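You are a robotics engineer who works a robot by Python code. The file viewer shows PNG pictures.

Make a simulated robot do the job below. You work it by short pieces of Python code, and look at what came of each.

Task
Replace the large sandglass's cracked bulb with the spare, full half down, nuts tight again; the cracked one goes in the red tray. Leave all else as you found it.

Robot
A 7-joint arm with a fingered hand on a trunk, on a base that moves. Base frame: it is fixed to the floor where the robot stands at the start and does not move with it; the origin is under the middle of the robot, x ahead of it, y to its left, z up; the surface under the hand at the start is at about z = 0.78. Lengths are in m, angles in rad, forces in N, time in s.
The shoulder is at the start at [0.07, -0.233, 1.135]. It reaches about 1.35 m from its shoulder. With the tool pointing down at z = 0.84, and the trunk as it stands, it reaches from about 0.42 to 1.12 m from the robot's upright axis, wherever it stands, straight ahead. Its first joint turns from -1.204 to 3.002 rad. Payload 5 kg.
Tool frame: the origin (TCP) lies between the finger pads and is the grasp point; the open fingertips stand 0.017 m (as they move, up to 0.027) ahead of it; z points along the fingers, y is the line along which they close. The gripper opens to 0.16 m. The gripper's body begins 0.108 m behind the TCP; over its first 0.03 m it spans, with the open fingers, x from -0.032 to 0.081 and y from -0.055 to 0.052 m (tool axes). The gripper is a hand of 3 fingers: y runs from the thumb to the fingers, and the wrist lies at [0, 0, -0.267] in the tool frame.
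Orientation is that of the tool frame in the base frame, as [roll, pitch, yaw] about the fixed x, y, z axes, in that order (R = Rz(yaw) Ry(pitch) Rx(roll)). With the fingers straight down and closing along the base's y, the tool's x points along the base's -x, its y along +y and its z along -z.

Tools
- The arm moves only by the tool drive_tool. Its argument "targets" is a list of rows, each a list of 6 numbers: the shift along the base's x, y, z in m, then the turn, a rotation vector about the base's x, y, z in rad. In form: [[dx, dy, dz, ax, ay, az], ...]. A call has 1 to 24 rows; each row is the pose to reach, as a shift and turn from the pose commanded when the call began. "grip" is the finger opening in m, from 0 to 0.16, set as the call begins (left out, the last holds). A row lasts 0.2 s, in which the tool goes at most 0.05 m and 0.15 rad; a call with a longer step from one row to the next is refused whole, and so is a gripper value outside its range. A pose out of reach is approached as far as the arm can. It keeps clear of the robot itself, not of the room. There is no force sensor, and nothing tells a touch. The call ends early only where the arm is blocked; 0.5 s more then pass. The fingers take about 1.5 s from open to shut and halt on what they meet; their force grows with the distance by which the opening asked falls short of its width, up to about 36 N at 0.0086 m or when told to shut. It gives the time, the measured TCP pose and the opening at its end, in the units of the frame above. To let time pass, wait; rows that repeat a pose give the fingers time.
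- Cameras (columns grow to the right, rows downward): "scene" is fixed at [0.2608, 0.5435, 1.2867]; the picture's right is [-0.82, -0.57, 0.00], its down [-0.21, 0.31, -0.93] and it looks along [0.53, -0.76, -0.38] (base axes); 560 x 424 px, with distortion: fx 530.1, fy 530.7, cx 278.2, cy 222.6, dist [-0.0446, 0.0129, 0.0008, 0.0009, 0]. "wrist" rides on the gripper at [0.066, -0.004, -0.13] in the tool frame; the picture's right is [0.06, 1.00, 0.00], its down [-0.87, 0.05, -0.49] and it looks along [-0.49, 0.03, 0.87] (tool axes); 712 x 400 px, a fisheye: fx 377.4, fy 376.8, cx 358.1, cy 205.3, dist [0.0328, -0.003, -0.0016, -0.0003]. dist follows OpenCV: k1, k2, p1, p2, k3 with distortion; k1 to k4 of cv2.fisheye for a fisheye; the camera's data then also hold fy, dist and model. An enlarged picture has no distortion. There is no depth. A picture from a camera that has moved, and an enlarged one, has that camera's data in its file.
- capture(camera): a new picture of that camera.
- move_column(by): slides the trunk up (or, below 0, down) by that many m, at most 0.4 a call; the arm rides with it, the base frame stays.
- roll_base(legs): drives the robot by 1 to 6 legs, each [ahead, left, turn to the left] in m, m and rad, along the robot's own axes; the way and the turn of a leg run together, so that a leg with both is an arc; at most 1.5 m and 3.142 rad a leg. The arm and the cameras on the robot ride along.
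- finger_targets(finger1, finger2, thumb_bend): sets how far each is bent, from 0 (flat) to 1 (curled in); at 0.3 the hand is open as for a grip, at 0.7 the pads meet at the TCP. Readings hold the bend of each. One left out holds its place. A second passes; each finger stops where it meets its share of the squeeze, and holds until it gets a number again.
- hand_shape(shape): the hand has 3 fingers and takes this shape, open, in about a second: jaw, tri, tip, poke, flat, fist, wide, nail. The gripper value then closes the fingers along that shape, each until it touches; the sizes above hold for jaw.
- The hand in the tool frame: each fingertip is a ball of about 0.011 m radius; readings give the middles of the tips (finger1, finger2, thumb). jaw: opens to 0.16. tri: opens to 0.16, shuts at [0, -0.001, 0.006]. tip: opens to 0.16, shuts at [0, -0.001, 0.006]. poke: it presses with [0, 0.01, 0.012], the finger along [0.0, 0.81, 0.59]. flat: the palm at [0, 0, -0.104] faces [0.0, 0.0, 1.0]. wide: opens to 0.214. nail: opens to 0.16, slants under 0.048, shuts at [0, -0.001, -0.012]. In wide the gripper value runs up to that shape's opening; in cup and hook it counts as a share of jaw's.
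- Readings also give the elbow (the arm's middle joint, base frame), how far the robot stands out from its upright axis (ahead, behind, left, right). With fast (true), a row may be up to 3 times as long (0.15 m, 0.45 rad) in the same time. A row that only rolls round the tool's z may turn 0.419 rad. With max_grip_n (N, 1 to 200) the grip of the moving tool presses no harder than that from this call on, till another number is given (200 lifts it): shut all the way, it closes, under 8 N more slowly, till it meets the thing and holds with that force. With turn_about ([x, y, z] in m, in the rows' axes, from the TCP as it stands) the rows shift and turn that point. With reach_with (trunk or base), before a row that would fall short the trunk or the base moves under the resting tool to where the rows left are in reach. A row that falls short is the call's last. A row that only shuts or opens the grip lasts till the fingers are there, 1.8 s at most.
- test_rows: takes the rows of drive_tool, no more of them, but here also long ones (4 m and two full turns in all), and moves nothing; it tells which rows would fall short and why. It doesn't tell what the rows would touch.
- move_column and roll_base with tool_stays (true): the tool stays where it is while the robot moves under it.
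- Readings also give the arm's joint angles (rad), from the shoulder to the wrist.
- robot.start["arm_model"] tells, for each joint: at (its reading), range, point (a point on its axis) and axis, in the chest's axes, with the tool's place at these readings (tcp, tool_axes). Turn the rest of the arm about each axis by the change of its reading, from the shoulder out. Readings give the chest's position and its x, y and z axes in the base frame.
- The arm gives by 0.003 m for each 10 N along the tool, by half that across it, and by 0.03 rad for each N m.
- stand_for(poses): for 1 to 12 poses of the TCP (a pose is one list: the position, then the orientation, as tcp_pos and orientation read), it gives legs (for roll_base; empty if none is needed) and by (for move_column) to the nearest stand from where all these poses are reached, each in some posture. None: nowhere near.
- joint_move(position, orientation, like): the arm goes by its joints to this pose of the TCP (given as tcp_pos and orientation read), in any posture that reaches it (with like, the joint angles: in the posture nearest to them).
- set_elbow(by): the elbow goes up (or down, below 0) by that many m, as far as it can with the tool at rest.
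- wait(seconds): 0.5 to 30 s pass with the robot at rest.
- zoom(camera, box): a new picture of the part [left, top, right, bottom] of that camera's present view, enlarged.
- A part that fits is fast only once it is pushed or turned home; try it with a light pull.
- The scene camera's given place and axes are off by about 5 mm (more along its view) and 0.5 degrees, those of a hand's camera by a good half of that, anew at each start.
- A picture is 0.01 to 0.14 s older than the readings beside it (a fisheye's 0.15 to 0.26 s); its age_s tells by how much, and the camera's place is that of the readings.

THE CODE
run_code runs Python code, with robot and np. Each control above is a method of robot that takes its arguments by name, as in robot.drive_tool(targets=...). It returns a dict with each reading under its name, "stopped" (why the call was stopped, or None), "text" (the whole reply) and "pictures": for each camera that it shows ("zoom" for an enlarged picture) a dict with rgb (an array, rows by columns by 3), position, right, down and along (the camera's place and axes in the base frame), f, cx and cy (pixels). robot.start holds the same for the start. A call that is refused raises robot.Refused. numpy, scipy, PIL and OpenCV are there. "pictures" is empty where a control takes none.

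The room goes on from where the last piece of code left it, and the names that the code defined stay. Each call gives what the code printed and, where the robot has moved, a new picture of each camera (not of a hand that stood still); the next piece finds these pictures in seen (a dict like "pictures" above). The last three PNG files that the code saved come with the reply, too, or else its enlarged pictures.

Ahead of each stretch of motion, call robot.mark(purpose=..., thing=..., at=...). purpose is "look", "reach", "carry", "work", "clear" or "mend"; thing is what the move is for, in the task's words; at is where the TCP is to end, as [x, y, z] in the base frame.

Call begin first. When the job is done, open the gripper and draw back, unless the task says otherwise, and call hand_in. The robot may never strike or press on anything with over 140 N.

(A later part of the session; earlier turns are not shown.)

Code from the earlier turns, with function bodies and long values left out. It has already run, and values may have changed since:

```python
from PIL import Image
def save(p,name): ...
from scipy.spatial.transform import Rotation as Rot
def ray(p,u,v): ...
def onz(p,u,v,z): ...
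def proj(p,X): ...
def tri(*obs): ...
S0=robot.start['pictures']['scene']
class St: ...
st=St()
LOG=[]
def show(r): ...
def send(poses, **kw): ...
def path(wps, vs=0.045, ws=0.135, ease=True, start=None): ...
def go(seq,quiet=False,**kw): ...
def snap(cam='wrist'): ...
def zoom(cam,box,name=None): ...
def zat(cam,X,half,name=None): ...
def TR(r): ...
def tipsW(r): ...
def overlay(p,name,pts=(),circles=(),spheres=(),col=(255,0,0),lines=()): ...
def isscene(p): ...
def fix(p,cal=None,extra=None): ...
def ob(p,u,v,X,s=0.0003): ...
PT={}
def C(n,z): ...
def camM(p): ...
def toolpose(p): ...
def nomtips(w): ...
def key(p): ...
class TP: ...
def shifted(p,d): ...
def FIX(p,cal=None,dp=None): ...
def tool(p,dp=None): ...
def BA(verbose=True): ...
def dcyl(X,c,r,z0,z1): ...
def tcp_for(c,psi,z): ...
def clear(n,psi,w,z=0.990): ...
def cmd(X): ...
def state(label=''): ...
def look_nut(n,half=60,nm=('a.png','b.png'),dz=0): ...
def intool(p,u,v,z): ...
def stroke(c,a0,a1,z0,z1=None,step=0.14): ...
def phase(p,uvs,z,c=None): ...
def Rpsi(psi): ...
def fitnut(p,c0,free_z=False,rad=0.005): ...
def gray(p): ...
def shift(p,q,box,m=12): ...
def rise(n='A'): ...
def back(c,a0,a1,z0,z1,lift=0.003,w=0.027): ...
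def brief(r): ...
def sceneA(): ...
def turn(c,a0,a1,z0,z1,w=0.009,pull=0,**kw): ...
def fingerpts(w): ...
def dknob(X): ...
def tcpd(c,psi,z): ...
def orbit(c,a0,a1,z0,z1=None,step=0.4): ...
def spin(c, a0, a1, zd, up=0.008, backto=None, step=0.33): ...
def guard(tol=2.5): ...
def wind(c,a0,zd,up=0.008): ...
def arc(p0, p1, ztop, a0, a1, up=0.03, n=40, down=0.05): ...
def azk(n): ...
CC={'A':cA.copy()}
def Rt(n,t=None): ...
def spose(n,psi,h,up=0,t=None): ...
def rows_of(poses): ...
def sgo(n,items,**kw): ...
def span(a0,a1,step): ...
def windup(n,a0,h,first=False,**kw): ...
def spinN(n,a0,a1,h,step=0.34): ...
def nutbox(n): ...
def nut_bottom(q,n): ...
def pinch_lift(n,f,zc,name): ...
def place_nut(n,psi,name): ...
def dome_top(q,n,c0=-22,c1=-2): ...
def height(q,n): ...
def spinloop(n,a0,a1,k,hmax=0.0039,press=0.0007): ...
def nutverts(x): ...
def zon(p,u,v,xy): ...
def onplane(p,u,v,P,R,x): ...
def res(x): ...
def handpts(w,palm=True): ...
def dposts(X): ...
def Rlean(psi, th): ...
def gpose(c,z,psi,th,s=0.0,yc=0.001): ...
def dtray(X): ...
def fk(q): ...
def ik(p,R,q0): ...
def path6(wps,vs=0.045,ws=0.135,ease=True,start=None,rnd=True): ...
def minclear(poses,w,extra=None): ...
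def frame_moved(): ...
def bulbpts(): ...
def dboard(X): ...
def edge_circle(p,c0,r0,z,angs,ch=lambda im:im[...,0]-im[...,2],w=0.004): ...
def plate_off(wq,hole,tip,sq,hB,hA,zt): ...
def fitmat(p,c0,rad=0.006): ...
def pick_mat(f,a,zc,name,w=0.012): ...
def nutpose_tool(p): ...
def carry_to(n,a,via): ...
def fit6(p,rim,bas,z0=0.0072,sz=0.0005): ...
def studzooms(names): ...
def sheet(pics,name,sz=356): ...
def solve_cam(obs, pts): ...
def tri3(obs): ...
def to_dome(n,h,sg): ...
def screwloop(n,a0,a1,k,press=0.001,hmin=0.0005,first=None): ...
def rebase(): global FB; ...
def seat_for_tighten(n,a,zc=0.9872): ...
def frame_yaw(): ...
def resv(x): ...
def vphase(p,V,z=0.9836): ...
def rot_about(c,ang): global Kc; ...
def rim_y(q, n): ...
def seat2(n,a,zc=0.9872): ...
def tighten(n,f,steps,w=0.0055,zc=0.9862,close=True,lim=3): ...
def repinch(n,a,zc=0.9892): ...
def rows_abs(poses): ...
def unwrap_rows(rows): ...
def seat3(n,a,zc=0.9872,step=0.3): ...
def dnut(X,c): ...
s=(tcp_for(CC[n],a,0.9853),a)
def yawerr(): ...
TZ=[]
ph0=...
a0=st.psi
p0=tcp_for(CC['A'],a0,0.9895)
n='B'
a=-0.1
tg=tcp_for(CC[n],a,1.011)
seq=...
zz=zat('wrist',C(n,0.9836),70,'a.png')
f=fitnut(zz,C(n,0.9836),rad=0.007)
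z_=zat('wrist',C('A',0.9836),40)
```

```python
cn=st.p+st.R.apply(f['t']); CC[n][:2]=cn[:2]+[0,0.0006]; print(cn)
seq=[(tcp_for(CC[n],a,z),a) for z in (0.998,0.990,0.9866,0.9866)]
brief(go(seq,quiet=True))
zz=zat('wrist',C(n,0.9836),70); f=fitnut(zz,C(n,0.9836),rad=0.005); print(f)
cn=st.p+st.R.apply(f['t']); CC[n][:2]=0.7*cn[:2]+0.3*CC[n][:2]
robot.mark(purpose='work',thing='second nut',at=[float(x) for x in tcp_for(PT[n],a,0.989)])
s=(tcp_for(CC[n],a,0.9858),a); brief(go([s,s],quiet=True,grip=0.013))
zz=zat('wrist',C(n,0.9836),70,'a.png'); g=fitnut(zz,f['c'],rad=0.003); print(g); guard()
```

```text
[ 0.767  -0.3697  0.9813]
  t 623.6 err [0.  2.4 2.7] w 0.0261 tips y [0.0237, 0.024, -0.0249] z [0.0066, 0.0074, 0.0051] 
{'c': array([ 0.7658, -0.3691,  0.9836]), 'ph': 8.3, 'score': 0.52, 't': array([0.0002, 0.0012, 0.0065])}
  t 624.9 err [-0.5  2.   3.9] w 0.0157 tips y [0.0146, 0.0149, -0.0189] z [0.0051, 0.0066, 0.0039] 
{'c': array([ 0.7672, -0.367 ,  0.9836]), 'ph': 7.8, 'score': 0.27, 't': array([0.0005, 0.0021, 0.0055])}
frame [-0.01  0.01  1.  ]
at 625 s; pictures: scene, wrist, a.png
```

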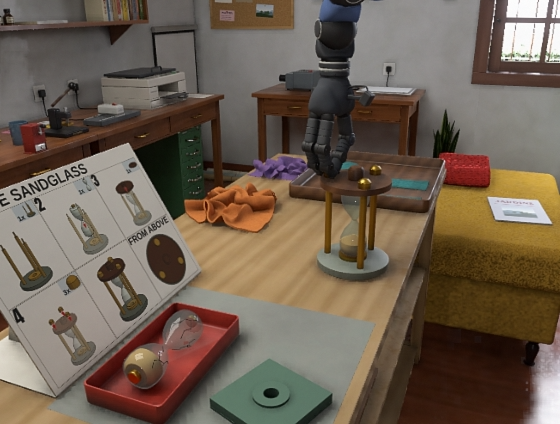

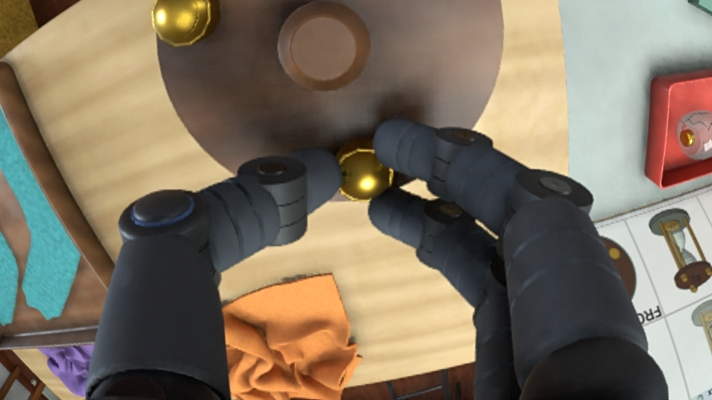

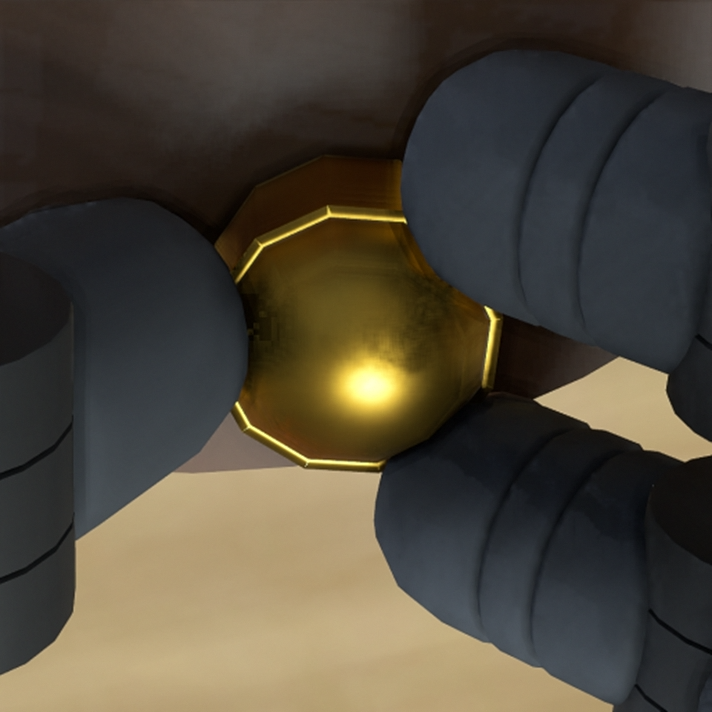

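```python
s=(tcp_for(CC[n],a,0.9850),a); brief(go([s],quiet=True,grip=0.009))
TZ=[]; ph0=8.0
for i,d in enumerate((0.14,0.12,0.12,0.11,0.11)):
    done=tighten(n,f,[d],close=False,zc=0.9848,lim=1.5); tw=yawerr(); print('   twist',tw)
    g=fitnut(TZ[-1],f['c'],rad=0.003); adv=(ph0-g['ph']+15)%30-15; ph0=g['ph']
    if done or (i>=2 and adv<1.5): break
Image.fromarray(np.hstack([z['rgb'][100:560,150:550] for z in TZ])).save('b.png')
```

```text
t 625.4 err [-0.5  1.5  4.5] w 0.0149 tips y [0.0146, 0.0154, -0.0182] z [0.0051, 0.0061, 0.0037] 
  t 626.0 err [-0.4  1.7  4.9] w 0.0149 tips y [0.0132, 0.0154, -0.0185] z [0.0049, 0.0061, 0.0029] 
psi -13.8 nut 5.0 0.25 [0.0007 0.0025 0.005 ] posts (array([-0.  ,  0.01,  1.  ]), array([0.  , 0.01, 1.  ]))
   twist 7.4
  t 627.0 err [-1.3  2.   5. ] w 0.0142 tips y [0.0134, 0.0155, -0.0177] z [0.005, 0.0057, 0.0036] 
psi -20.6 nut 3.3 0.22 [0.0006 0.0026 0.0055] posts (array([-0.01,  0.02,  1.  ]), array([0.  , 0.01, 1.  ]))
   twist 10.4
  t 627.7 err [-1.1  2.1  5. ] w 0.0141 tips y [0.0134, 0.0155, -0.0177] z [0.005, 0.0057, 0.0036] 
psi -27.5 nut 29.8 0.24 [0.0002 0.0023 0.0062] posts (array([-0.01,  0.02,  1.  ]), array([-0.,  0.,  1.]))
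   twist 9.4
  t 628.4 err [-1.3  2.2  5.1] w 0.0141 tips y [0.0134, 0.0155, -0.0177] z [0.005, 0.0057, 0.0036] 
psi -33.8 nut 21.1 0.22 [0.     0.0024 0.0066] posts (array([-0.02,  0.02,  1.  ]), array([-0.01, -0.  ,  1.  ]))
   twist 10.4
  t 629.3 err [-0.7  1.4  6.1] w 0.0139 tips y [0.0122, 0.0155, -0.017] z [0.0054, 0.0057, 0.0023] 
psi -40.1 nut 20.1 0.22 [0.0005 0.0022 0.0053] posts (array([-0.02,  0.03,  1.  ]), array([-0.02,  0.  ,  1.  ]))
   twist 9.4
at 629 s; pictures: scene, wrist, a.png, b.png
```

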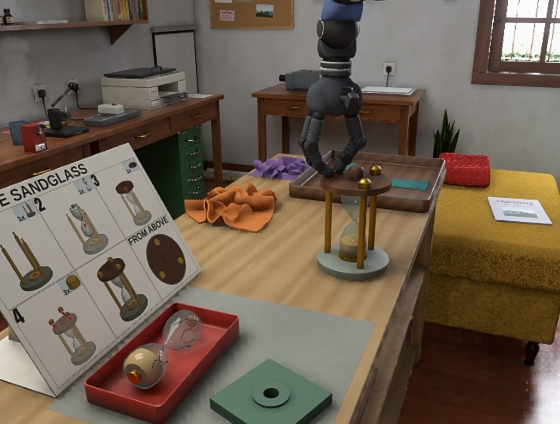

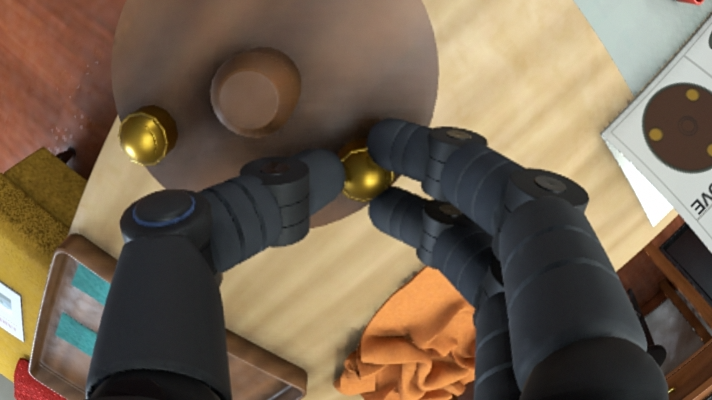

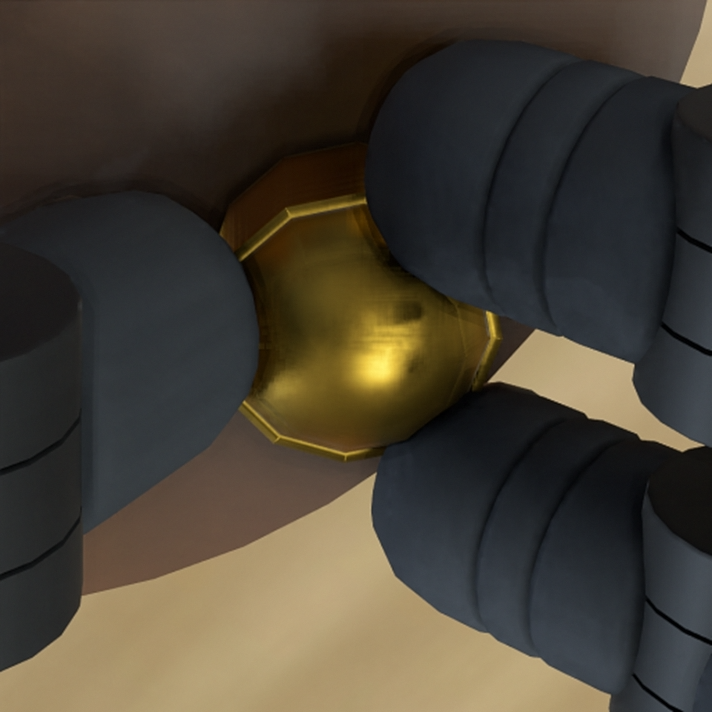

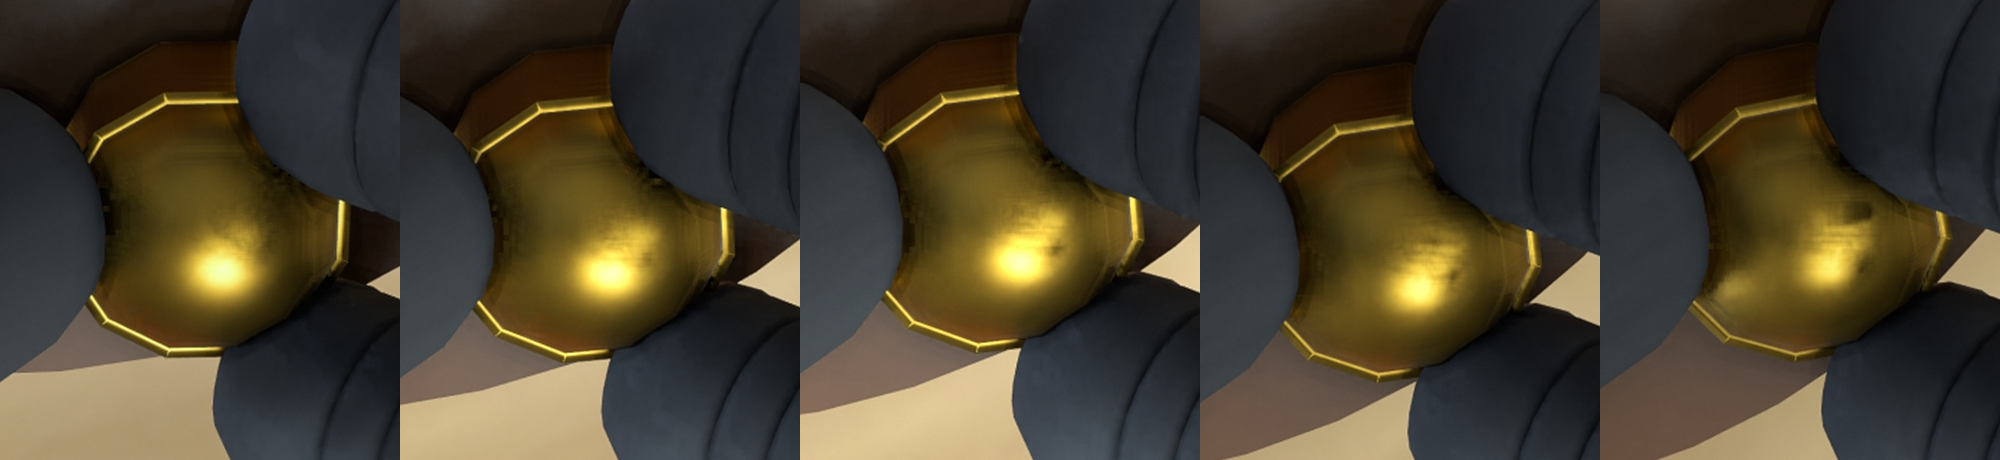

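```python
for r in LOG:
    if r['time_s'] in (6.1,7.0,8.1,9.1,10.2,11.2,12.0,12.9,14.2,15.4,16.5,17.2,18.3,20.8,22.1,26.4,31.4,128.7,130.0,131.9,133.1,134.4,195.1,196.4,197.8,199.0):
        e=(Rot.from_euler('xyz',r['orientation'])*Rpsi(0).inv()).as_rotvec(); print(r['time_s'],round(e[2],4),r['tcp_pos'],r['width'],[t[1] for t in r['fingertips']])
import linecache
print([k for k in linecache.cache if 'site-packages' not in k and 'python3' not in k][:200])
```

```text
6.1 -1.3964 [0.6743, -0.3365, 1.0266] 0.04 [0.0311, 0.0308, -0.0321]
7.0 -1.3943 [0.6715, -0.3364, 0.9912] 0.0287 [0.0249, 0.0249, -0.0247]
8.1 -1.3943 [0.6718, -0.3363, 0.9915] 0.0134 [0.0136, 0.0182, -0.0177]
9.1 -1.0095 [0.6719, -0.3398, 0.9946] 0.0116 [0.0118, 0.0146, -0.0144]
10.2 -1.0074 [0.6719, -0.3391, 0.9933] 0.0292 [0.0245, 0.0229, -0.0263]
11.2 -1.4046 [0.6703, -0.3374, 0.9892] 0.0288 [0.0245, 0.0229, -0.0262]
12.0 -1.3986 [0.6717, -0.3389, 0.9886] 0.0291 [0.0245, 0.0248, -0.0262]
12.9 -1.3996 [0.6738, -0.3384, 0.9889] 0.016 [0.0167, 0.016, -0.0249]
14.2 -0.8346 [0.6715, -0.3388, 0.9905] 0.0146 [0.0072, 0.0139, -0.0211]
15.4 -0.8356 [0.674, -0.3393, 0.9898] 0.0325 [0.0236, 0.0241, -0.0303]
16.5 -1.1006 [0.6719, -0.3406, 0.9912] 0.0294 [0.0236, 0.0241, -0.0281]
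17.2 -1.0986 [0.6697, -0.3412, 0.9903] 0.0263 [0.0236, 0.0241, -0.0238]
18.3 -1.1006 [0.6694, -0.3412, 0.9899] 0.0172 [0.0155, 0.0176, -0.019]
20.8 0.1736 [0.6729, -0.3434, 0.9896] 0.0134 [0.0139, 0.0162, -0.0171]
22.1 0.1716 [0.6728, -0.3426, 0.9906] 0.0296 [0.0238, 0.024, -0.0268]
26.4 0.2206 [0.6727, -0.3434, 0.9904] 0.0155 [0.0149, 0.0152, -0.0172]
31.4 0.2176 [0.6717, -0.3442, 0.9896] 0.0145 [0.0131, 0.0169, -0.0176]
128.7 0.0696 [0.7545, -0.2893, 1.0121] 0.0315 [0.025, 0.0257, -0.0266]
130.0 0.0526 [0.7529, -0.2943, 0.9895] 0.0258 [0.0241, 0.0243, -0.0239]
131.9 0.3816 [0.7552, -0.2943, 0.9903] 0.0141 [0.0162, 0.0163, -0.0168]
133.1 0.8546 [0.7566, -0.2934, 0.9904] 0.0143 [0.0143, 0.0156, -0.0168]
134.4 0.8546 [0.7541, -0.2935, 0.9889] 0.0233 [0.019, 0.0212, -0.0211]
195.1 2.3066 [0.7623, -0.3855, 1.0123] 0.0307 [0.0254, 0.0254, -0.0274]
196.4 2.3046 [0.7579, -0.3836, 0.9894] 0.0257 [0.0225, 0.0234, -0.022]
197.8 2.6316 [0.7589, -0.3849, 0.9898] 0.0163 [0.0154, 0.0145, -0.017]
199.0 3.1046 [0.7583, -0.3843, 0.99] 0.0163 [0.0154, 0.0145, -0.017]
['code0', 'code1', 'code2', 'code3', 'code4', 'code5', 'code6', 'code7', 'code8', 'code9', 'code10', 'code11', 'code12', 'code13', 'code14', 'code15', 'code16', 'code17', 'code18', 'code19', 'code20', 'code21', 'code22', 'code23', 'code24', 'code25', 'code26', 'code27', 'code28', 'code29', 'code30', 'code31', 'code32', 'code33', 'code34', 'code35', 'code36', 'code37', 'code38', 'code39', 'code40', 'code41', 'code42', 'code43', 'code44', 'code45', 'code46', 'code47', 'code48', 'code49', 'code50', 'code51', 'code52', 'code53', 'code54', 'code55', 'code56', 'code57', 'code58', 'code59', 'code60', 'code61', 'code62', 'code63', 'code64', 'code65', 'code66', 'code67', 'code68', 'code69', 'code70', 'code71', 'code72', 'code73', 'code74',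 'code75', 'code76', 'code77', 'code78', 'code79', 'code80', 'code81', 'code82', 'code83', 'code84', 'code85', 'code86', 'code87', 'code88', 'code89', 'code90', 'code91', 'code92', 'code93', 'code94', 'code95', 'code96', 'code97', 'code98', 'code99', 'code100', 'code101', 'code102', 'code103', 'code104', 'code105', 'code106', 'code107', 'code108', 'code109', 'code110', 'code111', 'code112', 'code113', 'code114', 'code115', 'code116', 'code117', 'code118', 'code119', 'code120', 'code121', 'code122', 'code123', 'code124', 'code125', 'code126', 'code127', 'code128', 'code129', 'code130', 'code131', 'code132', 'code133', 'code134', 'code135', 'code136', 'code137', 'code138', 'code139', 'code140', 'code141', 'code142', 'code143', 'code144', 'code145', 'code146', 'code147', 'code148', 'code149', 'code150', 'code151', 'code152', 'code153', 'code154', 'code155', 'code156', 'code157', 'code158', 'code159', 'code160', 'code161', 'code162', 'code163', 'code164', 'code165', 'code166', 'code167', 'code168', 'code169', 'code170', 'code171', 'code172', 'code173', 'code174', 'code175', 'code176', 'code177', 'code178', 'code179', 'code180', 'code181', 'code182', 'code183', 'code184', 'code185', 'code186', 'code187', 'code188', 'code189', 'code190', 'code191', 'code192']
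at 629 s; pictures: none, as the robot has not moved
```

```python
a0=st.psi
robot.mark(purpose='clear',thing='second nut',at=[0.73,-0.33,1.13])
p0=tcp_for(CC['B'],a0,0.9900)
go([(p0,a0),(p0+[0,0,0.006],a0)],quiet=True,grip=0.027)
seq=[(p0+[0,0,0.03],a0),(p0+[-0.005,0.005,0.07],a0),(p0+[-0.02,0.02,0.11],a0),(p0+[-0.035,0.035,0.14],a0),(p0+[-0.035,0.035,0.14],a0)]
brief(go(seq,quiet=True,grip=0.04))
S1=snap('scene')
Image.fromarray(np.hstack([S0['rgb'],S1['rgb']])).save('c.png')
q=zoom('scene',[300,150,410,285],'b.png'); q=zoom('scene',[312,155,402,205],'a.png')
print('base vs start, px',shift(S0,S1,(318,225,392,282),8))
for n in 'ABC':
    z_=zat('wrist',C(n,0.9836),30); g=fitnut(z_,C(n,0.9836),rad=0.008); print(n,g['c'],g['ph'],g['score'])
```

```text
t 631.7 err [0.1 2.  2.4] w 0.0387 tips y [0.0309, 0.0301, -0.032] z [0.0058, 0.0069, 0.0047] 
base vs start, px [-0.05 -0.01  0.99]
A [ 0.6736 -0.3387  0.9836] 27.7 0.56
B [ 0.7661 -0.3677  0.9836] 21.5 0.52
C [ 0.6948 -0.4335  0.9836] 11.4 0.38
at 632 s; pictures: scene, wrist, c.png, b.png, a.png
```

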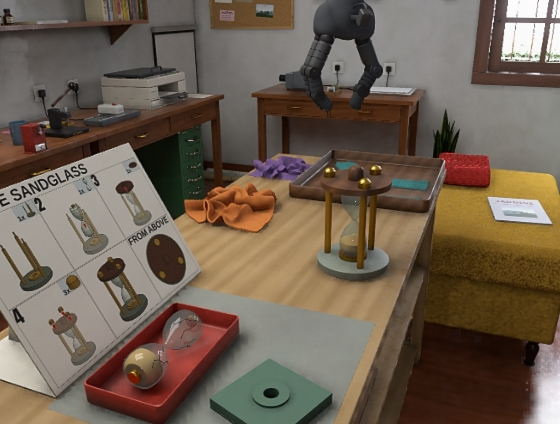

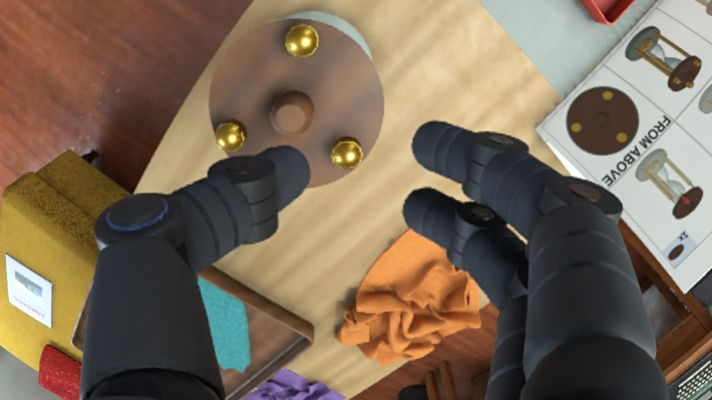

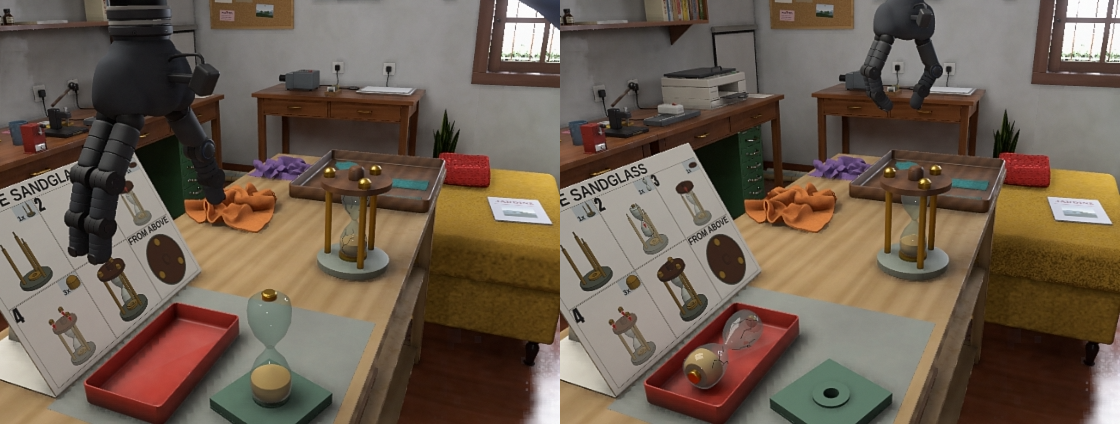

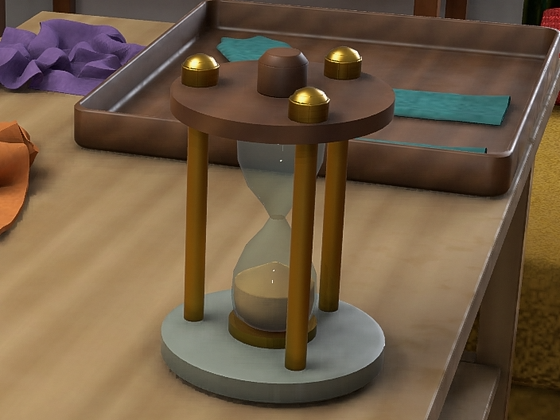

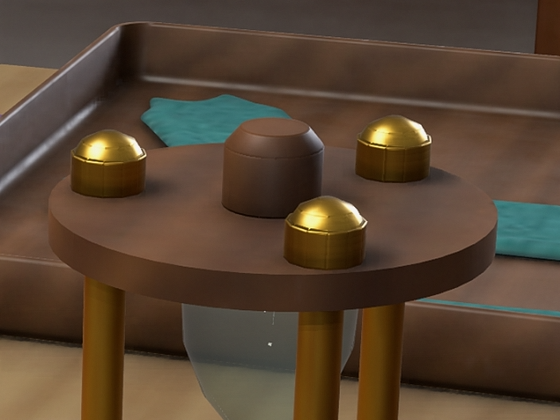

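Request:
hand_in()

```text
Handed in.
```

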